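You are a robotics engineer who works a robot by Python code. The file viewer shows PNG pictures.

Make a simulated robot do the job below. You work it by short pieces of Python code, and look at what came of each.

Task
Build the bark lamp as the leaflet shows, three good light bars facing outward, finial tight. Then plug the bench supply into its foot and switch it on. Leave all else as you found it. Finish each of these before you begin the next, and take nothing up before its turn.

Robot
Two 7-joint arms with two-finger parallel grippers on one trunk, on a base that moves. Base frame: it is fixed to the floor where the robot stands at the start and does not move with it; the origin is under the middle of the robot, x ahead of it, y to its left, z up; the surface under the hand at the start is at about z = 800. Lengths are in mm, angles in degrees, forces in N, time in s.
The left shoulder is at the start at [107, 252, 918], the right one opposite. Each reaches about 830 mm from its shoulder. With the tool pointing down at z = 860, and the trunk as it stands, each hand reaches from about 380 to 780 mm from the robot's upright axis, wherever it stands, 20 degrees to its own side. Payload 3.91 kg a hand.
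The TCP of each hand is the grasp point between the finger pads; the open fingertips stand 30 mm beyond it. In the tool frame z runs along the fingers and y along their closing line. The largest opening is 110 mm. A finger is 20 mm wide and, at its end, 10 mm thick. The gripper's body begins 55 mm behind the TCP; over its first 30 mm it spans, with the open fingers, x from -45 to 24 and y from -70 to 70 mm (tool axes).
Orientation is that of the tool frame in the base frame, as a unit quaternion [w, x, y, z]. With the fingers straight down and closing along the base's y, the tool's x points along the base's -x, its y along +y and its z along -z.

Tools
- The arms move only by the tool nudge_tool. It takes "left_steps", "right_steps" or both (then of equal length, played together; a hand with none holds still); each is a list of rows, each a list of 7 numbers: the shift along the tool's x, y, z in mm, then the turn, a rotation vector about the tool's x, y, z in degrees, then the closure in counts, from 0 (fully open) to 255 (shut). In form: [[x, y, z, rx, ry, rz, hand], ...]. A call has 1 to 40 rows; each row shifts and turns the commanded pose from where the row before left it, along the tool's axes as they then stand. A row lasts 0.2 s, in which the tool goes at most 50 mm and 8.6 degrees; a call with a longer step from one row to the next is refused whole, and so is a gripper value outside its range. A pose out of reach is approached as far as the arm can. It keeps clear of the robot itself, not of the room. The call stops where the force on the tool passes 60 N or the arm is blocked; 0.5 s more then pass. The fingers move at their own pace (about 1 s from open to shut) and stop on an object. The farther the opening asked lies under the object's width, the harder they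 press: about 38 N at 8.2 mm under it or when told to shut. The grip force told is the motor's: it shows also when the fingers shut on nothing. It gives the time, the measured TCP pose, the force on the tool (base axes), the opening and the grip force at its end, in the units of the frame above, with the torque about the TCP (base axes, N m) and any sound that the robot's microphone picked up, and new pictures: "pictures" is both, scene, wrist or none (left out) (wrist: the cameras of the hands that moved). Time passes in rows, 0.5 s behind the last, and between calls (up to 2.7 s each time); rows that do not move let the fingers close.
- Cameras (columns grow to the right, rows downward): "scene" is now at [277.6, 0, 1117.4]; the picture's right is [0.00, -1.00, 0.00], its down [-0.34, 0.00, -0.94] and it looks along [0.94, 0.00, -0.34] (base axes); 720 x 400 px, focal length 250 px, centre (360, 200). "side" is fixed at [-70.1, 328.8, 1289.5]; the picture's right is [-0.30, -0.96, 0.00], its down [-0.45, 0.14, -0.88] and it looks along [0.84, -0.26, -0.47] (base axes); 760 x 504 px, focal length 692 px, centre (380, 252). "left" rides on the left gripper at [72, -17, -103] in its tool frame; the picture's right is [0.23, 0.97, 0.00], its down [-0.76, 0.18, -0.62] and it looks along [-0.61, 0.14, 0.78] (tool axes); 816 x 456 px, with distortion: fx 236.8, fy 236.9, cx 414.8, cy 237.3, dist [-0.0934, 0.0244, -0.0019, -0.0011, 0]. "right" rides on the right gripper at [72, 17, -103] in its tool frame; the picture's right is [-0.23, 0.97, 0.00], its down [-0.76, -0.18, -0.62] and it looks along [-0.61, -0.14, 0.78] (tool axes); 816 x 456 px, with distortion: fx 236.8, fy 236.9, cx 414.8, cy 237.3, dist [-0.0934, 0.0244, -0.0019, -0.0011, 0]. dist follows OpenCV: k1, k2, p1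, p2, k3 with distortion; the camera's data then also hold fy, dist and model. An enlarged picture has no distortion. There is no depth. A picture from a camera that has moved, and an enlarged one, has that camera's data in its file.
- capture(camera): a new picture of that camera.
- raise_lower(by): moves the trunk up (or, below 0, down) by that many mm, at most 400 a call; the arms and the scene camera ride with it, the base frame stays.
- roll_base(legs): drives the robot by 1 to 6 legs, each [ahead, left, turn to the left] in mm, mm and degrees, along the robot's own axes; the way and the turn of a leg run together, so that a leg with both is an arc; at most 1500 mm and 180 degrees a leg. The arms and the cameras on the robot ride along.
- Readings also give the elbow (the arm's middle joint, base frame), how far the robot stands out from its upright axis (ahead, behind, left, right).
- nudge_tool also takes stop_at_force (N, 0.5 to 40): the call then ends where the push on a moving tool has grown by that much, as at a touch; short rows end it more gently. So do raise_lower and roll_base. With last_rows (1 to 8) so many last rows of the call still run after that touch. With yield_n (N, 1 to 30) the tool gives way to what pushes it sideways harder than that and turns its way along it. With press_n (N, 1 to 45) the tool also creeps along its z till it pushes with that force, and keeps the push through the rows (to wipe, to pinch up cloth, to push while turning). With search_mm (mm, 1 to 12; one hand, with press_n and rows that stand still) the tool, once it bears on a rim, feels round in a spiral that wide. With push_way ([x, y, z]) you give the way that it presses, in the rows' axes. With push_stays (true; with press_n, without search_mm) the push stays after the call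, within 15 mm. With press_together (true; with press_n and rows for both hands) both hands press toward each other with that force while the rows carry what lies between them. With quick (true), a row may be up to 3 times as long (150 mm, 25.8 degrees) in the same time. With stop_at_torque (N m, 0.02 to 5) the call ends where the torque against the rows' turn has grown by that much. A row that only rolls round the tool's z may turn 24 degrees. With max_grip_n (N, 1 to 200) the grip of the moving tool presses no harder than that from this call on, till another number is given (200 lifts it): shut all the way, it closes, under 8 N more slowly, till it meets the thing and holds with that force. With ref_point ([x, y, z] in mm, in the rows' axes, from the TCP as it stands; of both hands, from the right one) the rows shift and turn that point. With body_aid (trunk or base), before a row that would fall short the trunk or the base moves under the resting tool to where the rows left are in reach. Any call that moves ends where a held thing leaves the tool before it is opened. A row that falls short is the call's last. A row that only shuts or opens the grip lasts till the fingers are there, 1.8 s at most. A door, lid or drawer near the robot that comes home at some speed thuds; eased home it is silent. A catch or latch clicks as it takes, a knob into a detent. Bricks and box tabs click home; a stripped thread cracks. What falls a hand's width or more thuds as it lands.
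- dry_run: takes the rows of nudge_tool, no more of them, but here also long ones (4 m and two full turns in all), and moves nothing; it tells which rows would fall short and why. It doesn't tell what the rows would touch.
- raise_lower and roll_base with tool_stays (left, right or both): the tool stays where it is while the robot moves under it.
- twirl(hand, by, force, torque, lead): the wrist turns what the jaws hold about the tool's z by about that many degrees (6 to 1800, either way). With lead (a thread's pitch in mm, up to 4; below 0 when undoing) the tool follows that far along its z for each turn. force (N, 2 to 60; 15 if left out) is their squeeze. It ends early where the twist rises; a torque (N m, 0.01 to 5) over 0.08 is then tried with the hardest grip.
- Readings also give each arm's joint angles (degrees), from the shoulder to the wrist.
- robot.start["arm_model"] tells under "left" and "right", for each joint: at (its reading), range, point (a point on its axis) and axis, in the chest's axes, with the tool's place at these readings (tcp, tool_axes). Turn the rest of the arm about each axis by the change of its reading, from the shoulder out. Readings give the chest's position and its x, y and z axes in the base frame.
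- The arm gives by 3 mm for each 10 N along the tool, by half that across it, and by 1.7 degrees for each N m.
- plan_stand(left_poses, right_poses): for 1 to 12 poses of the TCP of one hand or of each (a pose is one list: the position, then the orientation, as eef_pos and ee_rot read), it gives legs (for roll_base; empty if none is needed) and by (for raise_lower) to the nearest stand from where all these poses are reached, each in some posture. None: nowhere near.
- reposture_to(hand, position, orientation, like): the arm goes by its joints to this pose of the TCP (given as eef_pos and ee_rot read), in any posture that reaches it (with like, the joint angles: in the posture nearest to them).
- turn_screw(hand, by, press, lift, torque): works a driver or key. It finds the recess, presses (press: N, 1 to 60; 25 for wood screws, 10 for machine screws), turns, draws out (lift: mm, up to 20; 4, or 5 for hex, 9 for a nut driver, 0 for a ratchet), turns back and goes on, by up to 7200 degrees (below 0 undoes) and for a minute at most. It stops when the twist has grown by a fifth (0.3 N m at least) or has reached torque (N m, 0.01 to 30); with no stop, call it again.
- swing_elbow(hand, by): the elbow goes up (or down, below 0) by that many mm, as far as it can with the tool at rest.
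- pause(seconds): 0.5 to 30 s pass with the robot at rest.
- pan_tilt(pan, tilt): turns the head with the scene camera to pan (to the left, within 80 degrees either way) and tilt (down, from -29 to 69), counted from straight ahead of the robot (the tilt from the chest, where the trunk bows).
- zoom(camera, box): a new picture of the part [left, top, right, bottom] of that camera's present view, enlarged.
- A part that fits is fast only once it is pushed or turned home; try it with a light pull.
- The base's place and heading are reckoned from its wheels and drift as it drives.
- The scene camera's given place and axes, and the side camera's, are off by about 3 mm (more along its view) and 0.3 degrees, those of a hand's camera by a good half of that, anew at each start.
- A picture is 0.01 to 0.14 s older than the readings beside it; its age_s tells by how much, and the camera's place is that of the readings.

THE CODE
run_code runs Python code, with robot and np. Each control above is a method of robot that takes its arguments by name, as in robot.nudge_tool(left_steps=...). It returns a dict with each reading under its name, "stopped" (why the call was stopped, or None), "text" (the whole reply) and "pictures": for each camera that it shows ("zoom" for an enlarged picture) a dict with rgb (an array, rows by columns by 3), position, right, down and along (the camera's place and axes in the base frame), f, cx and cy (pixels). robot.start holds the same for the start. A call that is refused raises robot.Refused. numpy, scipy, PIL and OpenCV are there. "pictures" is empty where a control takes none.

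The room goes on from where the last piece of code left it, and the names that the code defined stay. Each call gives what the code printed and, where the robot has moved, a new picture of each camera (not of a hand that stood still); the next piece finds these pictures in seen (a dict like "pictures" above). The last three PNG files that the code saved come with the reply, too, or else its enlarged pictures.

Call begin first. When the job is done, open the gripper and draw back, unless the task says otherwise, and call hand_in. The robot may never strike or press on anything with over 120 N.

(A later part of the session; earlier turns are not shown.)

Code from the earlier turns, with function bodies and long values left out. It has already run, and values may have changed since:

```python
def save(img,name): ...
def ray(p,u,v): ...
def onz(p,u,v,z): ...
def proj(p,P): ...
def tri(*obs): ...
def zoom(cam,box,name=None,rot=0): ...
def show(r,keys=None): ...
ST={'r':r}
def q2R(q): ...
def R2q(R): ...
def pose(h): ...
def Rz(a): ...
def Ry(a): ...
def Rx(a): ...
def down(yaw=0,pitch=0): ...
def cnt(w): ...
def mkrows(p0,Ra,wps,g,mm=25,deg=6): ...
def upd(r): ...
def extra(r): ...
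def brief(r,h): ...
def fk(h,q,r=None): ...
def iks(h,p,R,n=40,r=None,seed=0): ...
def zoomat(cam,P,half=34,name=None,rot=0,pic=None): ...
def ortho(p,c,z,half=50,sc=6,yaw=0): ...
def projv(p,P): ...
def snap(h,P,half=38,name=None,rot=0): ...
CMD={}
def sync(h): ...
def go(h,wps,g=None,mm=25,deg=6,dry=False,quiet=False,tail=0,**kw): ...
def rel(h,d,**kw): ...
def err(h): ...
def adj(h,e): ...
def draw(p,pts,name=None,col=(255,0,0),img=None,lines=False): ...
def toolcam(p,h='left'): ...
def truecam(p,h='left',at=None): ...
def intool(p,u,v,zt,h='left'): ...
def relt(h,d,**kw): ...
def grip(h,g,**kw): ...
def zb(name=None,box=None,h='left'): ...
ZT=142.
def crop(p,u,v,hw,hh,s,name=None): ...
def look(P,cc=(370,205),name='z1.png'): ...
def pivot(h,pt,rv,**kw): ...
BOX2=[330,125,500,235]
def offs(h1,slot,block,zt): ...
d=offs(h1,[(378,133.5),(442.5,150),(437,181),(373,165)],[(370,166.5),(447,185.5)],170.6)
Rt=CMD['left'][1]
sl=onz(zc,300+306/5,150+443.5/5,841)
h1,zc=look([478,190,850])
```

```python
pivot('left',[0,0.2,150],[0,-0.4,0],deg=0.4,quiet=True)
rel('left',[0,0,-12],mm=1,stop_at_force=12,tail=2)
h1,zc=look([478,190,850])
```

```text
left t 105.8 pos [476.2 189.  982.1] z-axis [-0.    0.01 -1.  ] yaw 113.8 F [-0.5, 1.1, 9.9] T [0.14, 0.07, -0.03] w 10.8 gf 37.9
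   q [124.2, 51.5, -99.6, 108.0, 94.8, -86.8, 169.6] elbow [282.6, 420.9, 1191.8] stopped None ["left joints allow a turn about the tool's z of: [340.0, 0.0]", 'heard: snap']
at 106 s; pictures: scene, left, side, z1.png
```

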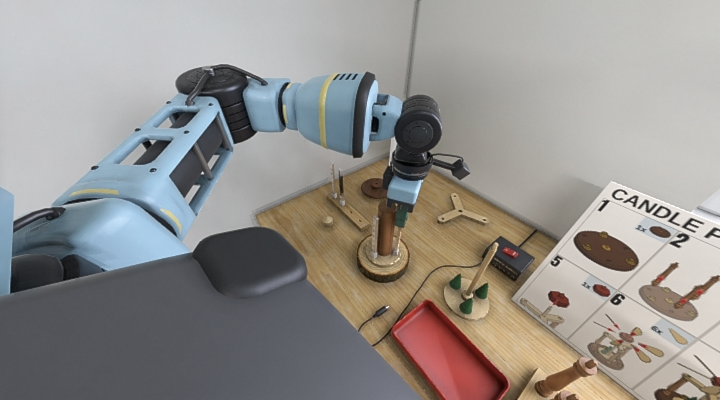

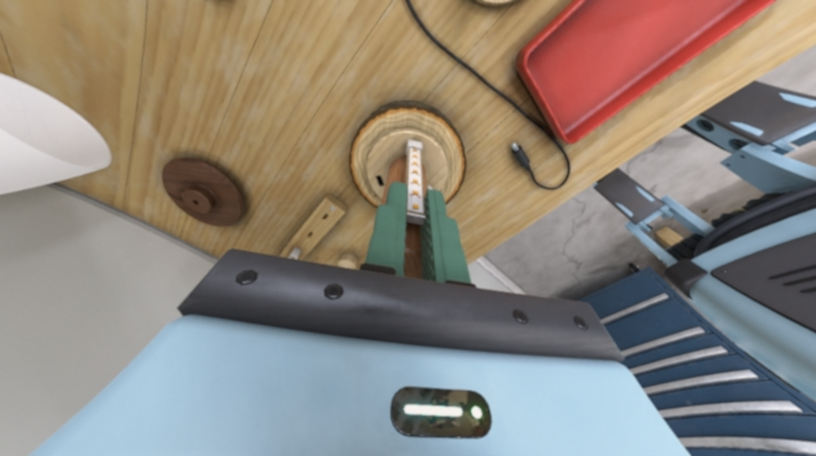

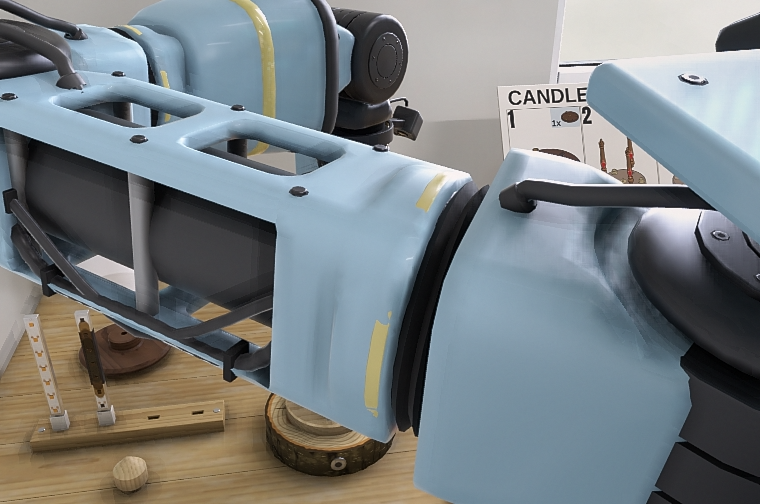

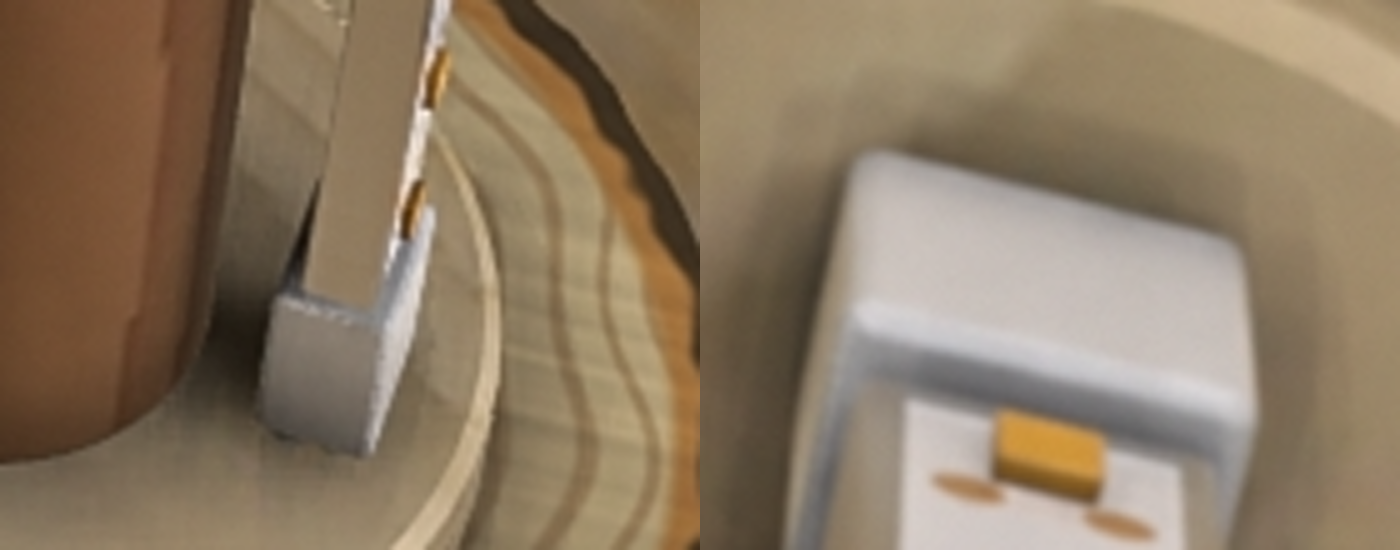

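```python
rel('left',[0,0,-2],mm=1,tail=3)
rel('left',[0,0,7.5],mm=1.5,tail=3)
rel('left',[0,0,2.5],mm=0.5,tail=3,stop_at_force=3)
h1,zc=look([478,190,850],name='z2.png')
rel('left',[0,0,-6],mm=0.5,stop_at_force=8,tail=2)
```

```text
left t 106.9 pos [476.1 188.8 982.1] z-axis [-0.    0.01 -1.  ] yaw 113.8 F [0.2, 1.4, 14.6] T [0.18, 0.08, -0.04] w 10.8 gf 38.4
   q [124.2, 51.5, -99.5, 108.0, 94.7, -86.8, 169.6] elbow [280.9, 422.6, 1192.0] stopped None ["left joints allow a turn about the tool's z of: [340.0, 0.0]"]
left t 108.6 pos [476.2 189.4 982.1] z-axis [-0.    0.01 -1.  ] yaw 113.7 F [-0.1, 0.2, -0.4] T [-0.01, -0.05, -0.01] w 10.8 gf 37.8
   q [124.1, 51.7, -99.4, 108.1, 94.8, -86.7, 169.5] elbow [283.3, 422.7, 1190.7] stopped None ["left joints allow a turn about the tool's z of: [340.0, 0.0]"]
left t 109.9 pos [478.  188.6 983.1] z-axis [-0.    0.01 -1.  ] yaw 113.8 F [-0.3, 0.3, -0.7] T [0.0, 0.0, -0.03] w 10.8 gf 37.9
   q [124.0, 51.7, -99.3, 108.0, 94.9, -86.8, 169.4] elbow [280.4, 424.2, 1189.7] stopped stopped in row 4 (left hand): the force on the tool changed by as much as was asked; the commanded pose now lies on the row's line, as far along as the tool got ["left joints allow a turn about the tool's z of: [340.0, 0.0]", "stopped in row 4 (left hand): the force on the tool changed by as much as was asked; the commanded pose now lies on the row's line, as far along as the tool got"]
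left t 112.4 pos [477.9 188.3 983.1] z-axis [-0.    0.01 -1.  ] yaw 113.8 F [0.3, 0.4, 0.8] T [0.05, -0.06, -0.02] w 10.8 gf 37.9
   q [124.0, 51.6, -99.2, 108.0, 94.7, -86.9, 169.5] elbow [280.4, 424.2, 1189.7] stopped stopped in row 10 (left hand): the force on the tool changed by as much as was asked; the commanded pose now lies on the row's line, as far along as the tool got ["left joints allow a turn about the tool's z of: [340.0, 0.0]", "stopped in row 10 (left hand): the force on the tool changed by as much as was asked; the commanded pose now lies on the row's line, as far along as the tool got"]
at 112 s; pictures: scene, side, z2.png
```

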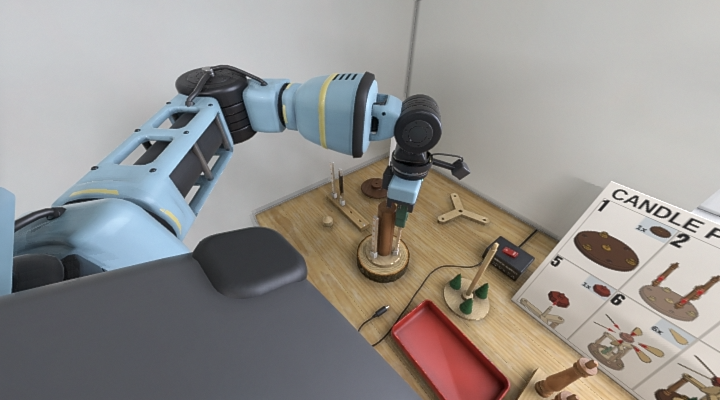

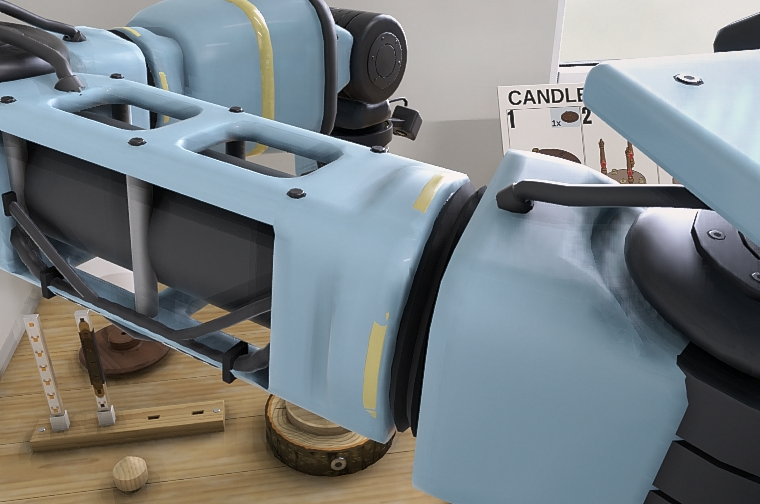

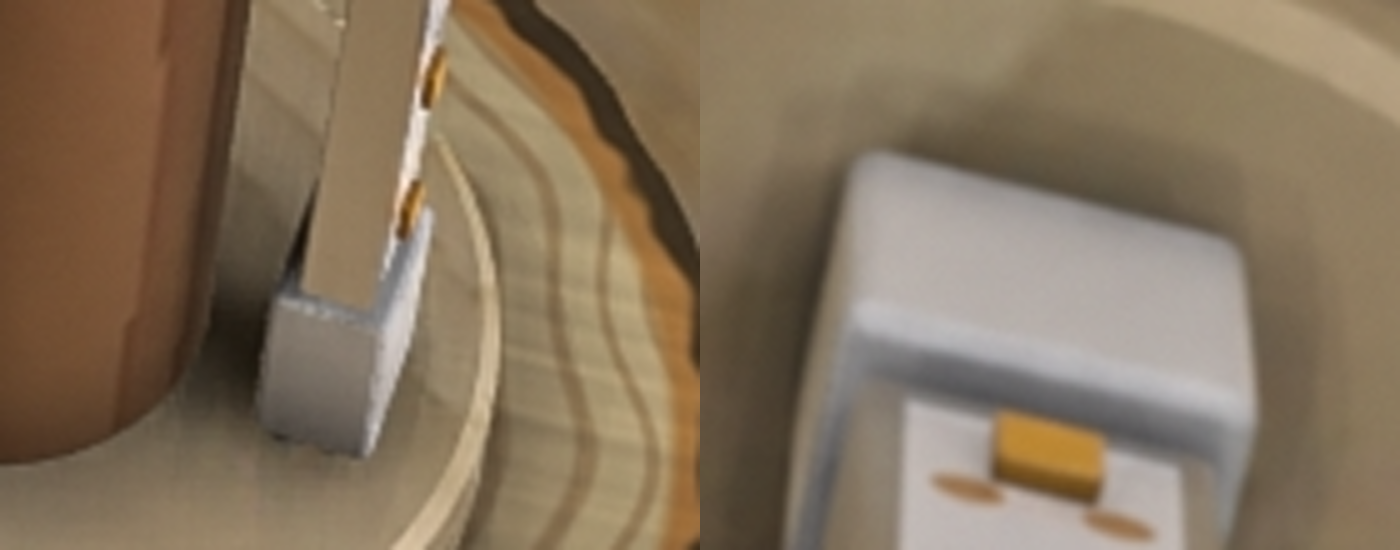

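```python
grip('left',cnt(22))
rel('left',[0,0,35],mm=8,stop_at_force=5,quiet=True)
E=[]
go('left',[([482,180,1075],down(113.6))],quiet=True); E.append(err('left'))
go('left',[([505,330,1070],down(-6.5))],g=cnt(28),deg=8,quiet=True); E.append(err('left'))
go('left',[([520,400,1030],None)]); E.append(err('left'))
go('left',[([525,440,1010],None)],mm=15,stop_at_force=10); E.append(err('left'))
print(np.array(E),ST['r']['stands out']); adj('left',np.mean(E,0))
```

```text
left t 113.3 pos [477.9 188.2 983.2] z-axis [-0.    0.01 -1.  ] yaw 113.8 F [0.4, 0.0, 0.7] T [-0.02, 0.0, -0.01] w 21.7 gf 0.0
   q [124.0, 51.6, -99.2, 108.1, 94.7, -86.9, 169.5] elbow [280.4, 424.2, 1189.7] stopped None ["left joints allow a turn about the tool's z of: [340.0, 0.0]"]
left t 121.0 pos [ 517.6  402.2 1030.5] z-axis [ 0. -0. -1.] yaw -6.5 F [-0.2, 0.3, 0.7] T [-0.03, -0.01, -0.01] w 27.9 gf 0.1
   q [121.0, 65.0, -87.8, 83.3, 91.9, -97.8, 11.9] elbow [217.3, 468.3, 1177.5] stopped None ["left joints allow a turn about the tool's z of: [180.0, -160.0]"]
left t 123.1 pos [ 522.8  440.8 1008. ] z-axis [ 0. -0. -1.] yaw -6.5 F [0.7, 0.2, -0.5] T [-0.01, -0.01, -0.04] w 27.9 gf 0.0
   q [123.0, 65.8, -92.9, 77.1, 92.3, -94.6, 4.9] elbow [216.3, 474.5, 1173.9] stopped None ["left joints allow a turn about the tool's z of: [170.0, -160.0]"]
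[[-1.3   1.2  -1.8   0.16  0.03  0.07]
 [-0.7   1.5  -1.7  -0.24 -0.1  -0.04]
 [-2.4   2.2   0.5  -0.24 -0.1  -0.04]
 [-2.2   0.8  -2.   -0.24 -0.1  -0.04]] [575.0, 285.0, 606.0, 485.0]
at 123 s; pictures: scene, left, side
```

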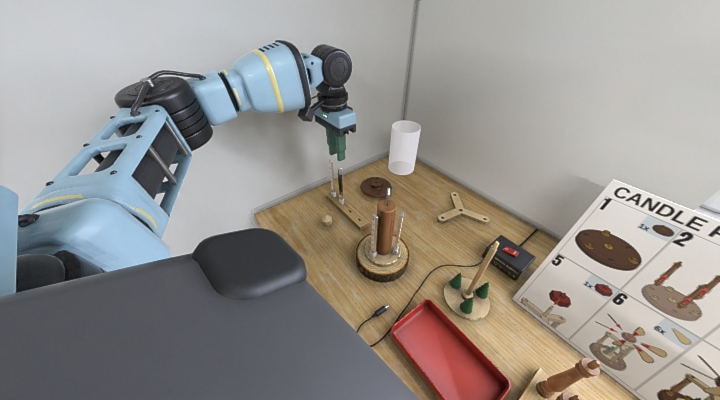

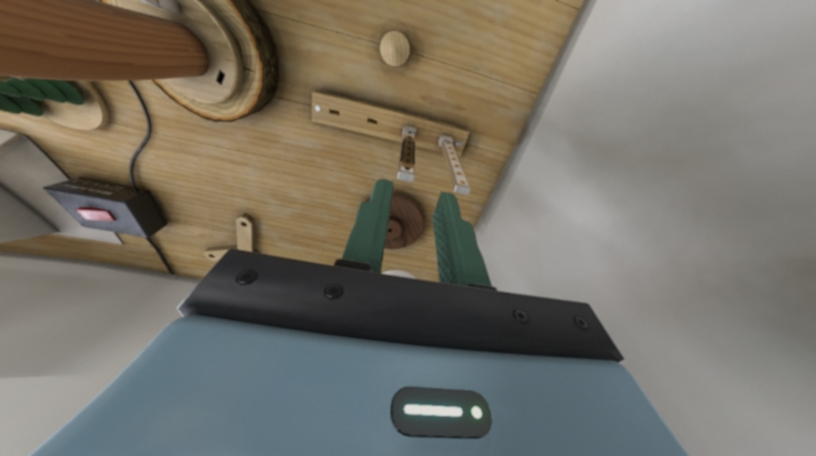

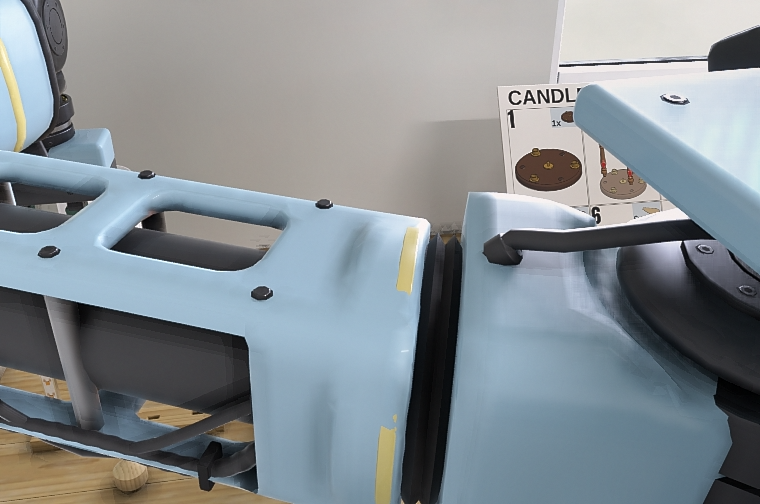

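```python
print([onz(seen['left'],u,v,800) for u,v in [(584,5),(535,110),(478,225)]])
go('left',[([529,478.3,1000],down(-6.5))],mm=10,stop_at_force=6,quiet=True)
go('left',[([529,478.3,985],down(-6.5))],mm=10,stop_at_force=6,tail=2); print(err('left'),ST['r']['stands out'])
zl=zb('z1.png',BOX2)
```

```text
[array([383.46, 595.96, 800.  ]), array([481.88, 585.21, 800.  ]), array([658.53, 561.66, 800.  ])]
left t 126.2 pos [530.4 478.  984.2] z-axis [ 0. -0. -1.] yaw -6.5 F [-0.7, -0.7, -0.4] T [0.01, -0.02, 0.01] w 27.9 gf 0.0
   q [119.6, 65.3, -92.4, 69.6, 91.3, -92.0, -2.2] elbow [220.4, 469.5, 1162.0] stopped None ["left joints allow a turn about the tool's z of: [170.0, -170.0]"]
[ 1.4  -0.3  -0.8  -0.24 -0.1  -0.04] [581.0, 285.0, 613.0, 486.0]
at 126 s; pictures: scene, left, side, z1.png
```

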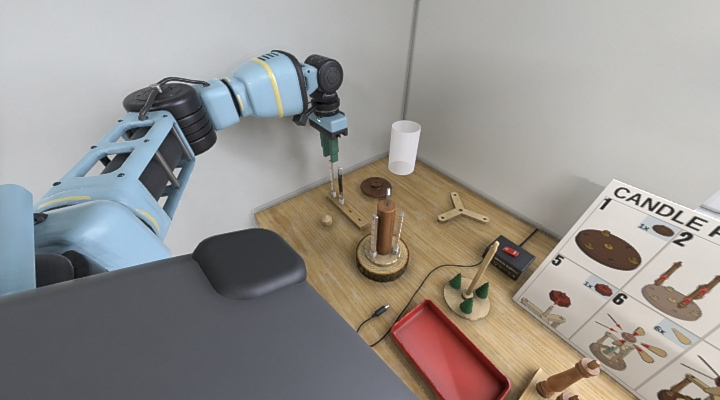

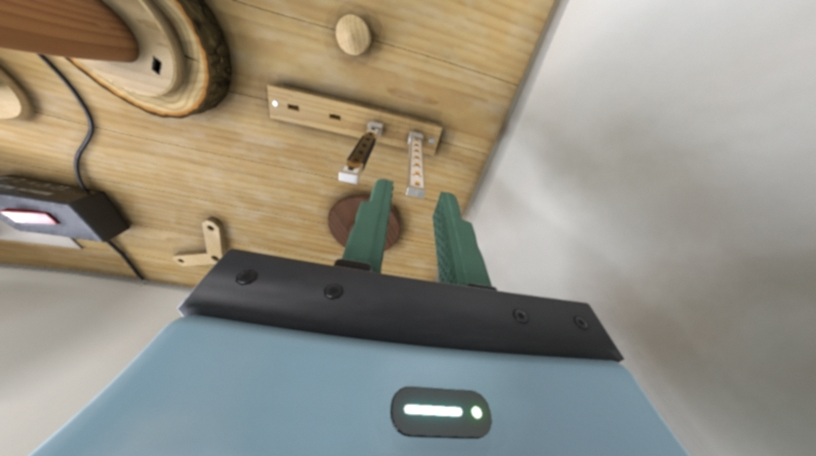

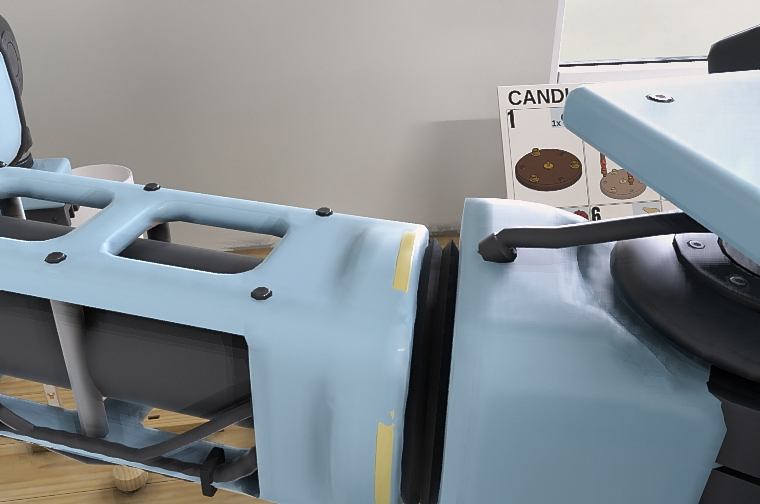

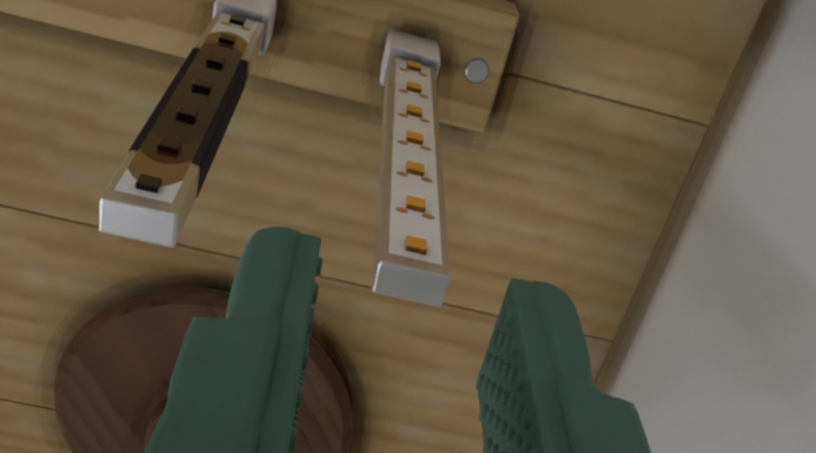

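```python
c=np.array([intool(zl,*uv,40.5) for uv in [(379,261),(449,275),(441,306),(373,291)]]); print(c,c.mean(0))
d=c.mean(0)[:2]-np.array([-2.2,0.2]); print(d)
relt('left',[d[0],d[1],0],quiet=True)
rel('left',[0,0,-29.5],mm=6,stop_at_force=5,tail=2)
zl=zb('z1.png',BOX2)
```

```text
[[ 2.56 -4.34 40.5 ]
 [ 2.72  7.64 40.5 ]
 [-3.28  7.8  40.5 ]
 [-3.13 -4.16 40.5 ]] [-0.28  1.73 40.5 ]
[1.92 1.53]
left t 128.5 pos [527.8 478.7 955.1] z-axis [ 0. -0. -1.] yaw -6.5 F [0.3, -0.1, 0.1] T [0.02, 0.02, -0.01] w 27.9 gf 0.0
   q [116.1, 65.7, -92.4, 70.0, 91.0, -88.4, -2.3] elbow [219.0, 469.9, 1149.6] stopped None ["left joints allow a turn about the tool's z of: [170.0, -170.0]"]
at 129 s; pictures: scene, left, side, z1.png
```

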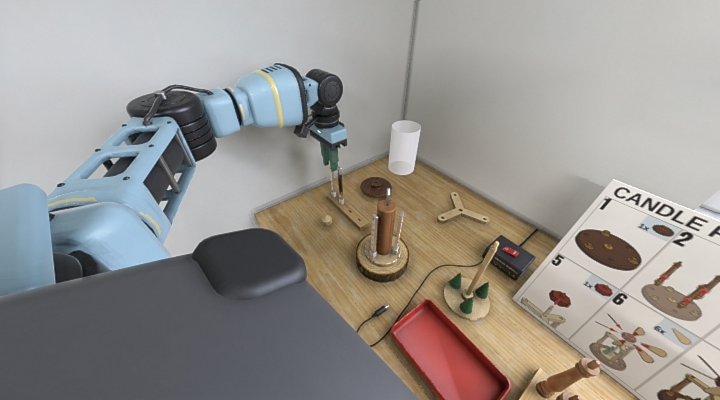

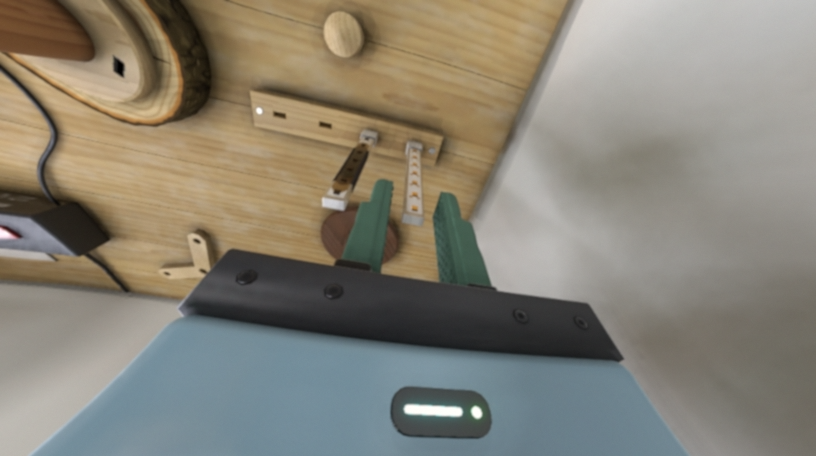

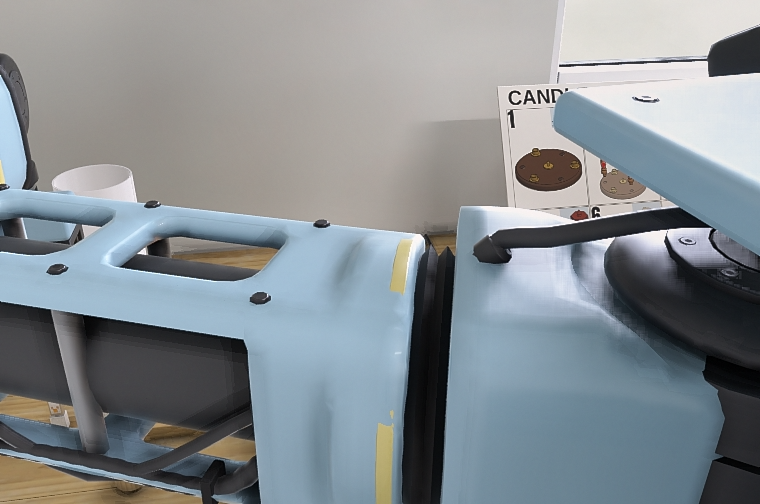

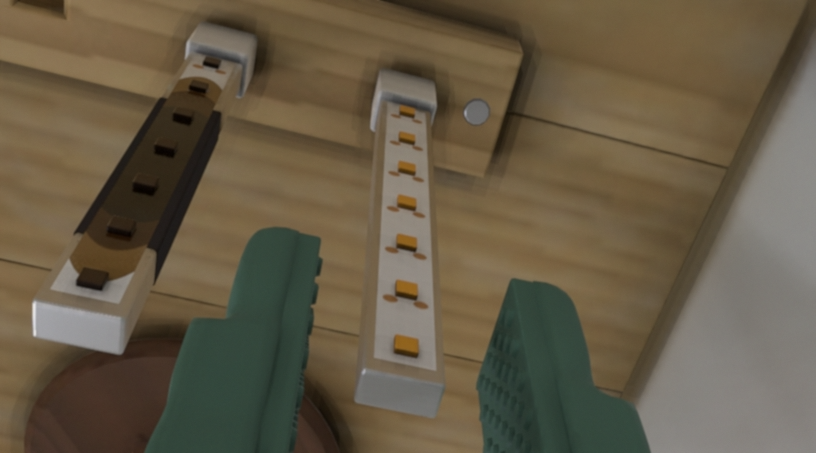

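```python
relt('left',[0,0.2,0],quiet=True)
grip('left',cnt(16)); grip('left',255)
ref0=zb()
rel('left',[0,0,30],mm=4,stop_at_force=15)
ref1=zb('z2.png')
p=CMD['left'][0]
wp=[([p[0],p[1],1025],None),([565,465,1025],None),([560,370,1025],None),([530,305,1025],down(-90)),([505,274,1025],down(-126.4)),([483.8,244.8,1012],None)]
x=go('left',wp,dry=True)
if 'every row is in reach' in x['text']:
    go('left',wp,mm=15,tail=2); print(err('left'))
    h1=zb('z1.png'); zc=zoomat('scene',[484,245,850],34,'z3.png')
```

```text
left t 129.8 pos [527.4 479.1 955.2] z-axis [-0.  0. -1.] yaw -6.5 F [-0.1, 0.2, -0.9] T [-0.01, 0.04, -0.02] w 15.7 gf 0.1
   q [116.2, 65.7, -92.4, 69.9, 90.9, -88.7, -2.2] elbow [219.0, 469.9, 1149.6] stopped None ["left joints allow a turn about the tool's z of: [170.0, -170.0]"]
left t 130.8 pos [527.3 479.2 955.1] z-axis [-0.  0. -1.] yaw -6.5 F [-0.2, -0.7, -0.1] T [-0.03, 0.01, 0.01] w 10.8 gf 37.9
   q [116.2, 65.7, -92.4, 69.9, 90.9, -88.7, -2.2] elbow [219.0, 469.9, 1149.6] stopped None ["left joints allow a turn about the tool's z of: [170.0, -170.0]"]
left t 132.9 pos [529.2 479.4 984. ] z-axis [-0.  0. -1.] yaw -6.5 F [-0.4, 0.3, 0.0] T [0.0, 0.0, 0.02] w 10.8 gf 38.1
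   q [121.4, 65.4, -94.5, 69.5, 92.0, -91.8, -2.5] elbow [220.8, 469.5, 1165.4] stopped None ["left joints allow a turn about the tool's z of: [170.0, -170.0]"]
every row is in reach
left t 140.8 pos [ 483.6  242.9 1012.7] z-axis [ 0.  0. -1.] yaw -126.4 F [0.8, 1.0, -0.1] T [0.04, 0.01, 0.0] w 10.8 gf 38.0
   q [121.5, 58.3, -88.7, 105.6, 94.6, -95.3, -78.8] elbow [251.9, 448.3, 1170.7] stopped None ["left joints allow a turn about the tool's z of: [90.0, -250.0]"]
[-0.2  -1.9   0.7   0.1  -0.2  -0.01]
at 141 s; pictures: scene, left, side, z2.png, z1.png, z3.png
```

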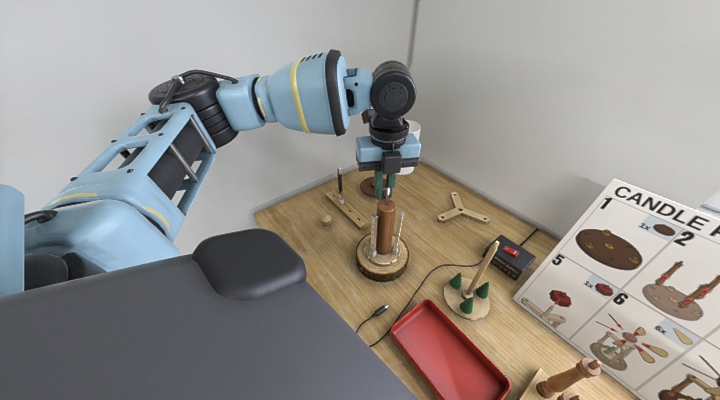

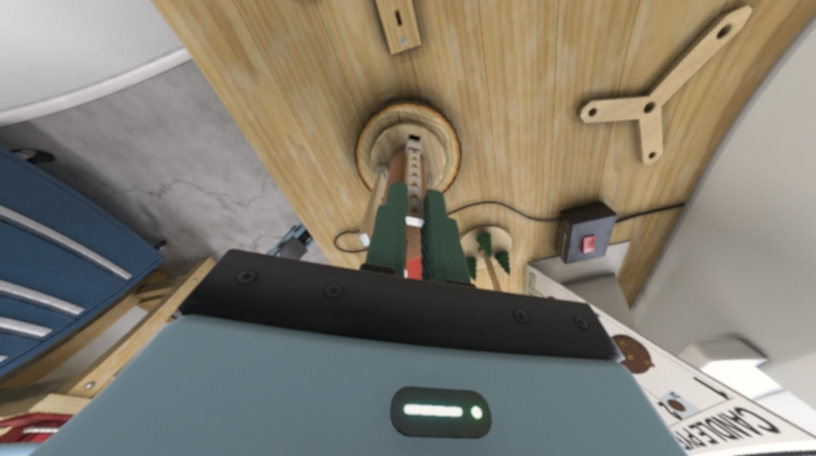

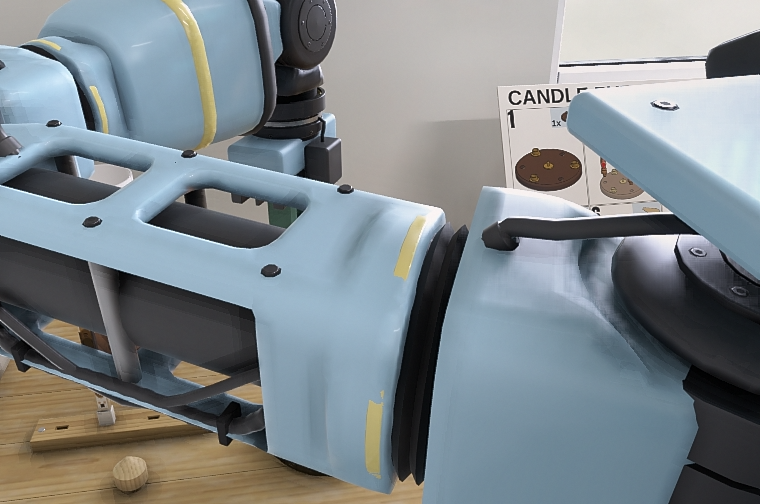

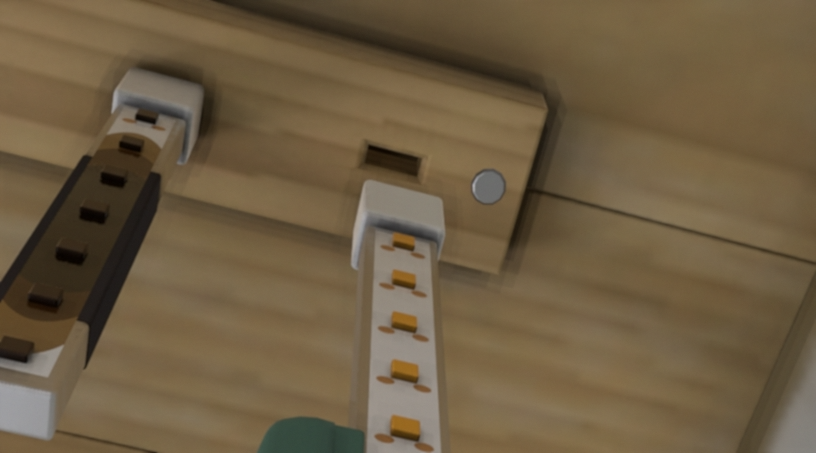

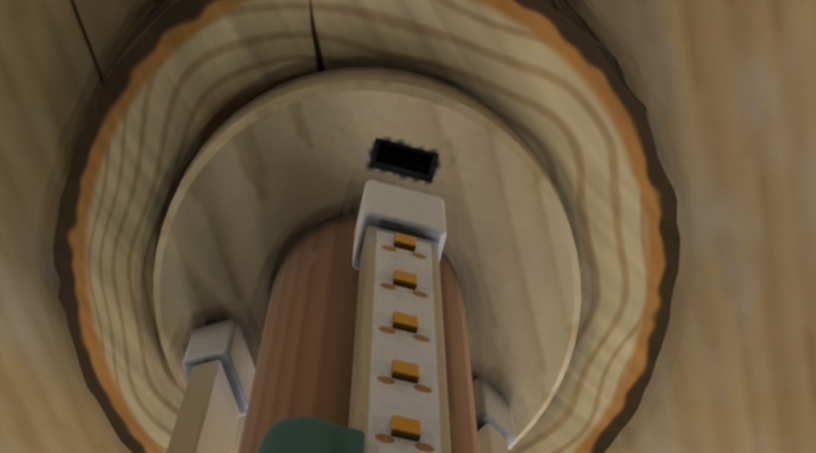

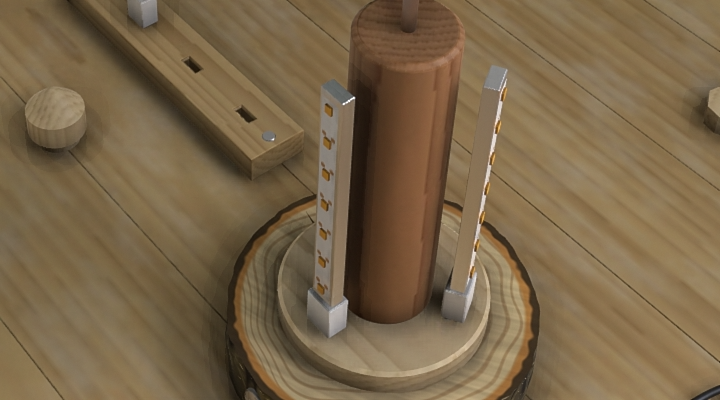

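```python
BL=[(366.5,179.5),(443,198.5)]
d=offs(h1,[(373,138),(440,154),(433,184),(367,167)],BL,171); print(d)
relt('left',[d[0]-0.3,d[1],12],mm=5,stop_at_force=4,tail=2)
h1=zb(); crop(h1,408,195,70,55,7,'z1.png')
```

```text
slot [ -0.62   0.46 171.  ] tongue [ -2.31   0.04 142.  ] yaw slot/block 0.40410755111328056 -0.3359970891016825
[1.69 0.41]
left t 142.0 pos [486.3 245.  999.4] z-axis [ 0.  0. -1.] yaw -126.3 F [-0.1, 0.7, 0.2] T [-0.01, 0.04, 0.0] w 10.8 gf 37.8
   q [118.1, 58.1, -88.9, 105.1, 92.6, -93.3, -79.3] elbow [254.6, 448.4, 1169.6] stopped None ["left joints allow a turn about the tool's z of: [90.0, -250.0]"]
at 142 s; pictures: scene, left, side, z1.png
```

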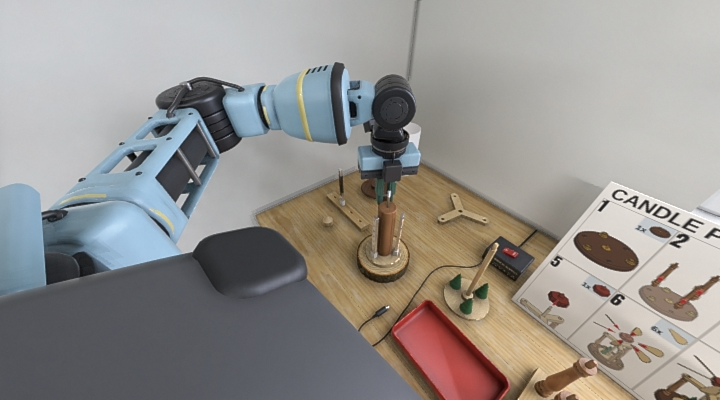

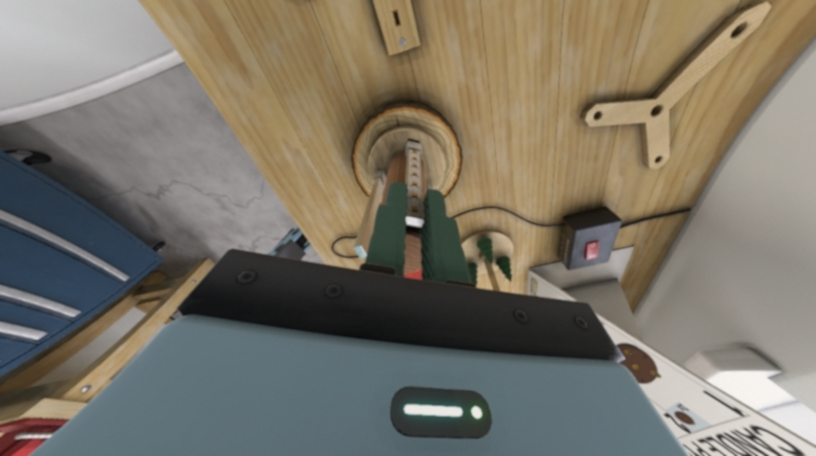

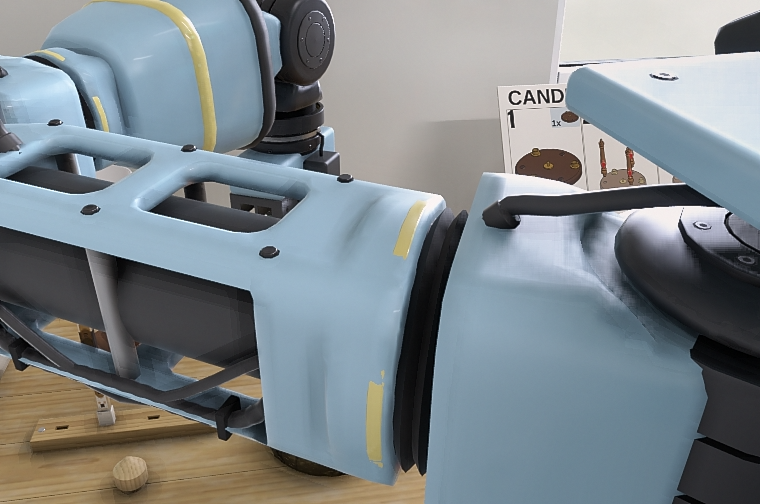

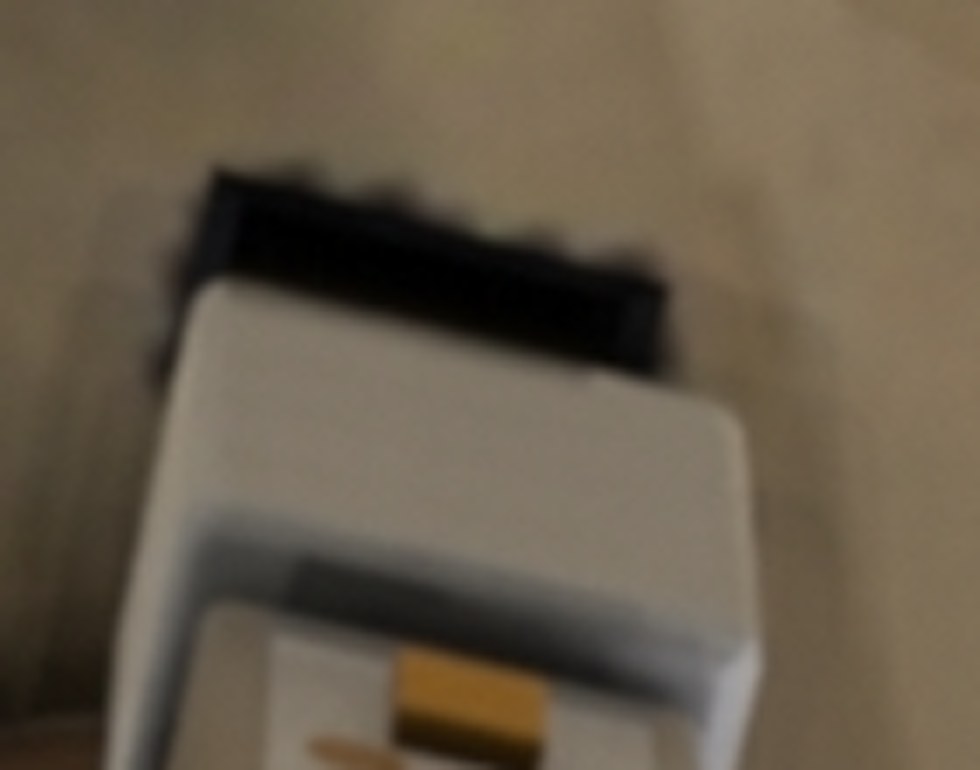

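```python
d=offs(h1,[(368.7,164),(433.7,180.7)],[(366.6,178.9),(444,198.3)],158.5); print(d)
relt('left',[d[0]-0.3,d[1],4],mm=2,quiet=True,stop_at_force=4)
rel('left',[0,0,-9],mm=1,stop_at_force=4,tail=2)
h1=zb(); crop(h1,408,195,70,55,7,'z1.png')
```

```text
slot [ -2.12  -0.2  158.5 ] tongue [ -2.22   0.12 142.  ] yaw slot/block -0.6902420815091566 -0.4522637793255813
[ 0.11 -0.33]
left t 145.6 pos [484.2 245.1 989.1] z-axis [ 0.  0. -1.] yaw -126.3 F [0.0, -0.4, -0.2] T [0.01, -0.02, 0.0] w 10.8 gf 37.7
   q [116.8, 58.3, -89.2, 105.4, 91.5, -92.2, -79.2] elbow [254.9, 448.6, 1163.9] stopped stopped in row 10 (left hand): the force on the tool changed by as much as was asked; the commanded pose now lies on the row's line, as far along as the tool got ["left joints allow a turn about the tool's z of: [90.0, -250.0]", "stopped in row 10 (left hand): the force on the tool changed by as much as was asked; the commanded pose now lies on the row's line, as far along as the tool got"]
at 146 s; pictures: scene, left, side, z1.png
```

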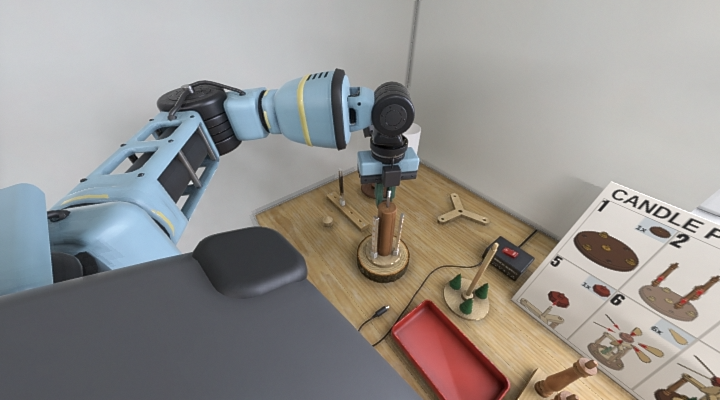

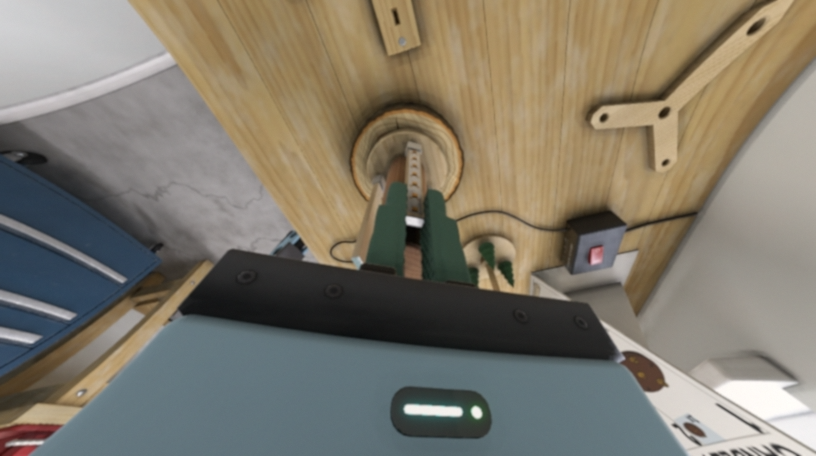

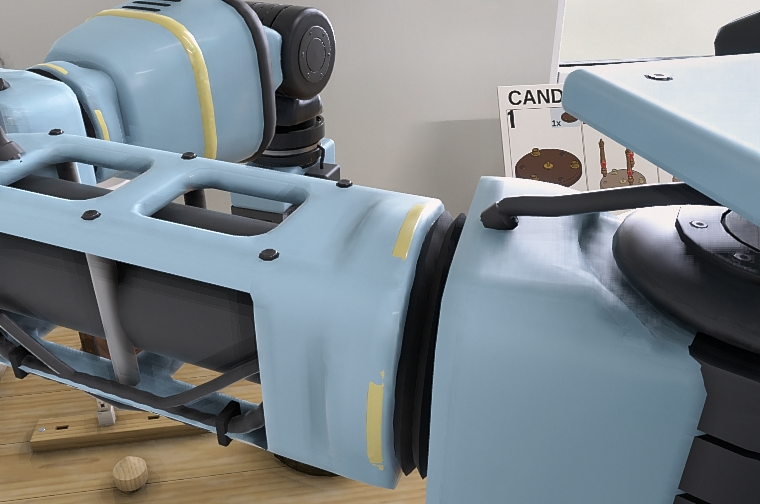

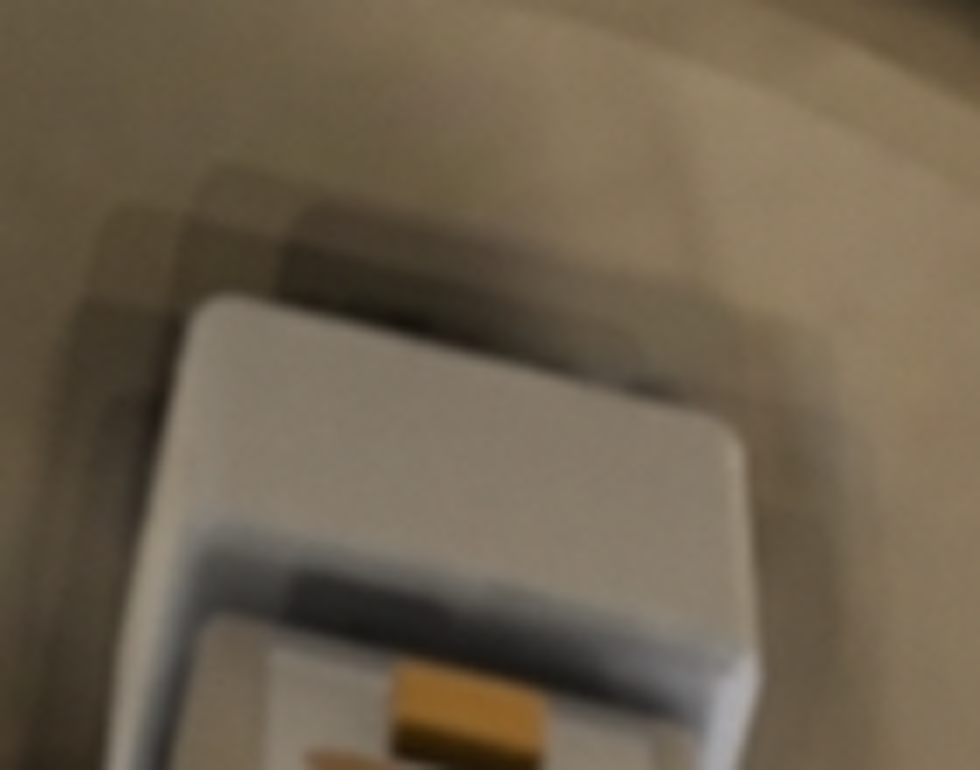

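```python
pivot('left',[-2.5,0.1,150],[0,-0.3,0],deg=0.4,quiet=True)
rel('left',[0,0,-13],mm=1,stop_at_force=12,tail=2)
h1=zb('z1.png')
```

```text
left t 149.1 pos [485.5 245.  982.8] z-axis [ 0.  0. -1.] yaw -126.3 F [0.1, -0.3, -0.7] T [-0.04, 0.05, 0.05] w 10.8 gf 38.0
   q [115.9, 58.3, -89.1, 105.1, 91.1, -91.7, -79.4] elbow [255.0, 448.3, 1163.2] stopped stopped in row 14 (left hand): the force on the tool changed by as much as was asked; the commanded pose now lies on the row's line, as far along as the tool got ["left joints allow a turn about the tool's z of: [90.0, -250.0]", 'heard: snap', "stopped in row 14 (left hand): the force on the tool changed by as much as was asked; the commanded pose now lies on the row's line, as far along as the tool got"]
at 149 s; pictures: scene, left, side, z1.png
```

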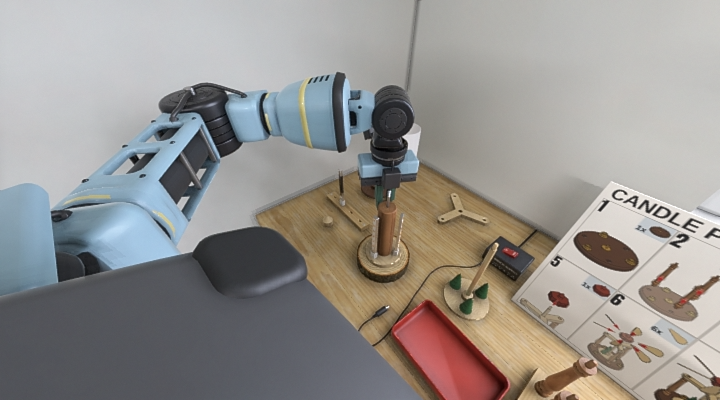

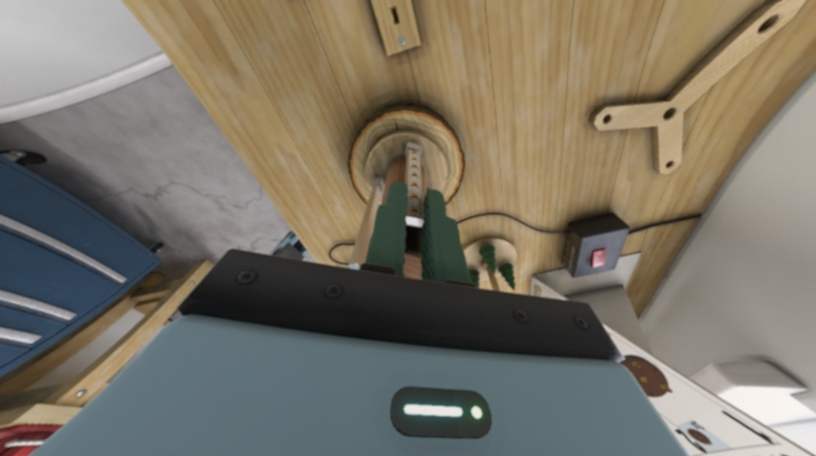

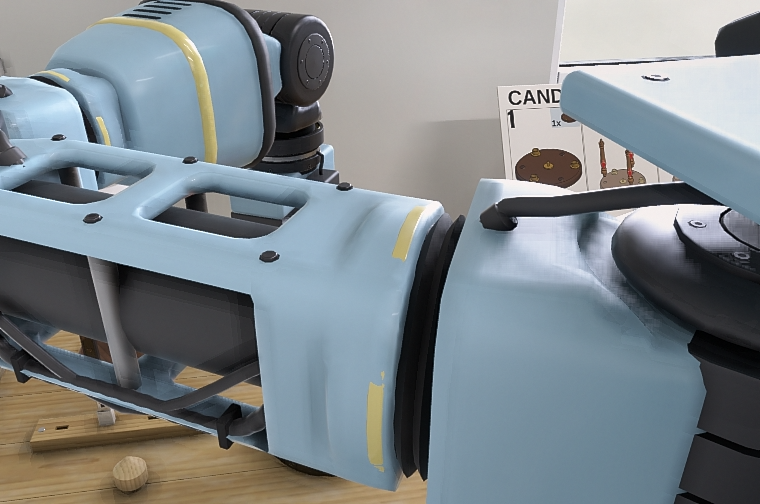

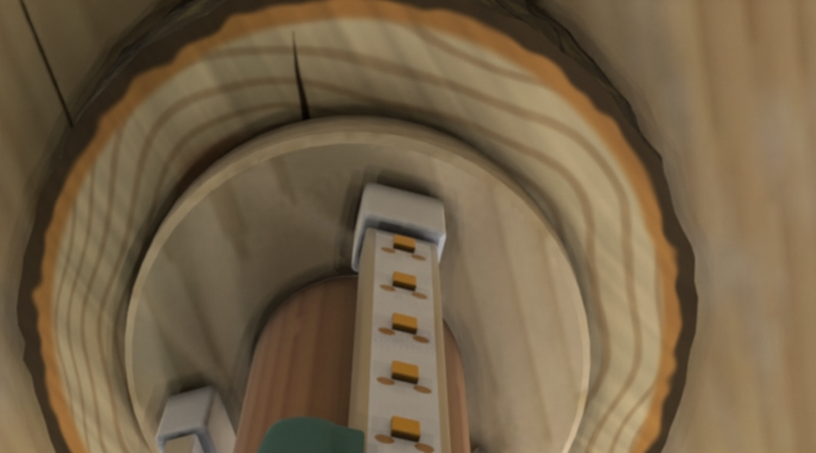

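```python
rel('left',[0,0,3],mm=0.5,tail=3,stop_at_force=3)
rel('left',[0,0,-7],mm=0.5,stop_at_force=10,tail=2)
grip('left',cnt(22))
rel('left',[0,0,35],mm=8,stop_at_force=5,quiet=True)
go('left',[([490,252,1085],down(-126.4))],quiet=True)
z=snap('left',[465,219,900],60,'z1.png')
go('left',[([520,300,1120],down(-6.5))],deg=8,g=0)
zc=zoomat('scene',[465,219,900],50,'z2.png')
zsh=zoomat('scene',[815,430,880],45,'z3.png')
```

```text
left t 150.6 pos [485.5 245.1 982.8] z-axis [ 0.  0. -1.] yaw -126.3 F [-1.2, -0.7, -0.3] T [-0.01, 0.08, -0.02] w 10.8 gf 38.0
   q [115.9, 58.3, -89.0, 105.2, 91.0, -91.8, -79.4] elbow [253.2, 448.5, 1163.7] stopped stopped in row 5 (left hand): the force on the tool changed by as much as was asked; the commanded pose now lies on the row's line, as far along as the tool got ["left joints allow a turn about the tool's z of: [90.0, -250.0]", "stopped in row 5 (left hand): the force on the tool changed by as much as was asked; the commanded pose now lies on the row's line, as far along as the tool got"]
left t 153.2 pos [486.  245.4 982.8] z-axis [-0. -0. -1.] yaw -126.4 F [-1.3, -0.5, 0.1] T [-0.14, 0.17, -0.01] w 10.8 gf 38.3
   q [115.7, 58.2, -88.8, 104.9, 91.2, -91.9, -79.7] elbow [253.4, 450.6, 1162.0] stopped stopped in row 10 (left hand): the force on the tool changed by as much as was asked; the commanded pose now lies on the row's line, as far along as the tool got ["left joints allow a turn about the tool's z of: [90.0, -250.0]", "stopped in row 10 (left hand): the force on the tool changed by as much as was asked; the commanded pose now lies on the row's line, as far along as the tool got"]
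left t 154.1 pos [486.2 246.  982.8] z-axis [ 0.  0. -1.] yaw -126.3 F [0.1, 0.3, 1.3] T [0.0, 0.03, -0.02] w 21.9 gf 0.1
   q [115.7, 58.3, -88.8, 105.0, 91.0, -91.9, -79.6] elbow [253.4, 450.6, 1162.0] stopped None ["left joints allow a turn about the tool's z of: [90.0, -250.0]"]
left t 160.6 pos [ 519.5  298.3 1119. ] z-axis [ 0.    0.01 -1.  ] yaw -6.2 F [0.1, 0.4, 0.0] T [0.02, -0.01, 0.01] w 110.2 gf 0.1
   q [129.2, 55.1, -86.0, 87.8, 97.6, -106.5, 27.8] elbow [257.6, 437.8, 1220.4] stopped None ["left joints allow a turn about the tool's z of: [200.0, -140.0]"]
at 161 s; pictures: scene, left, side, z1.png, z2.png, z3.png
```

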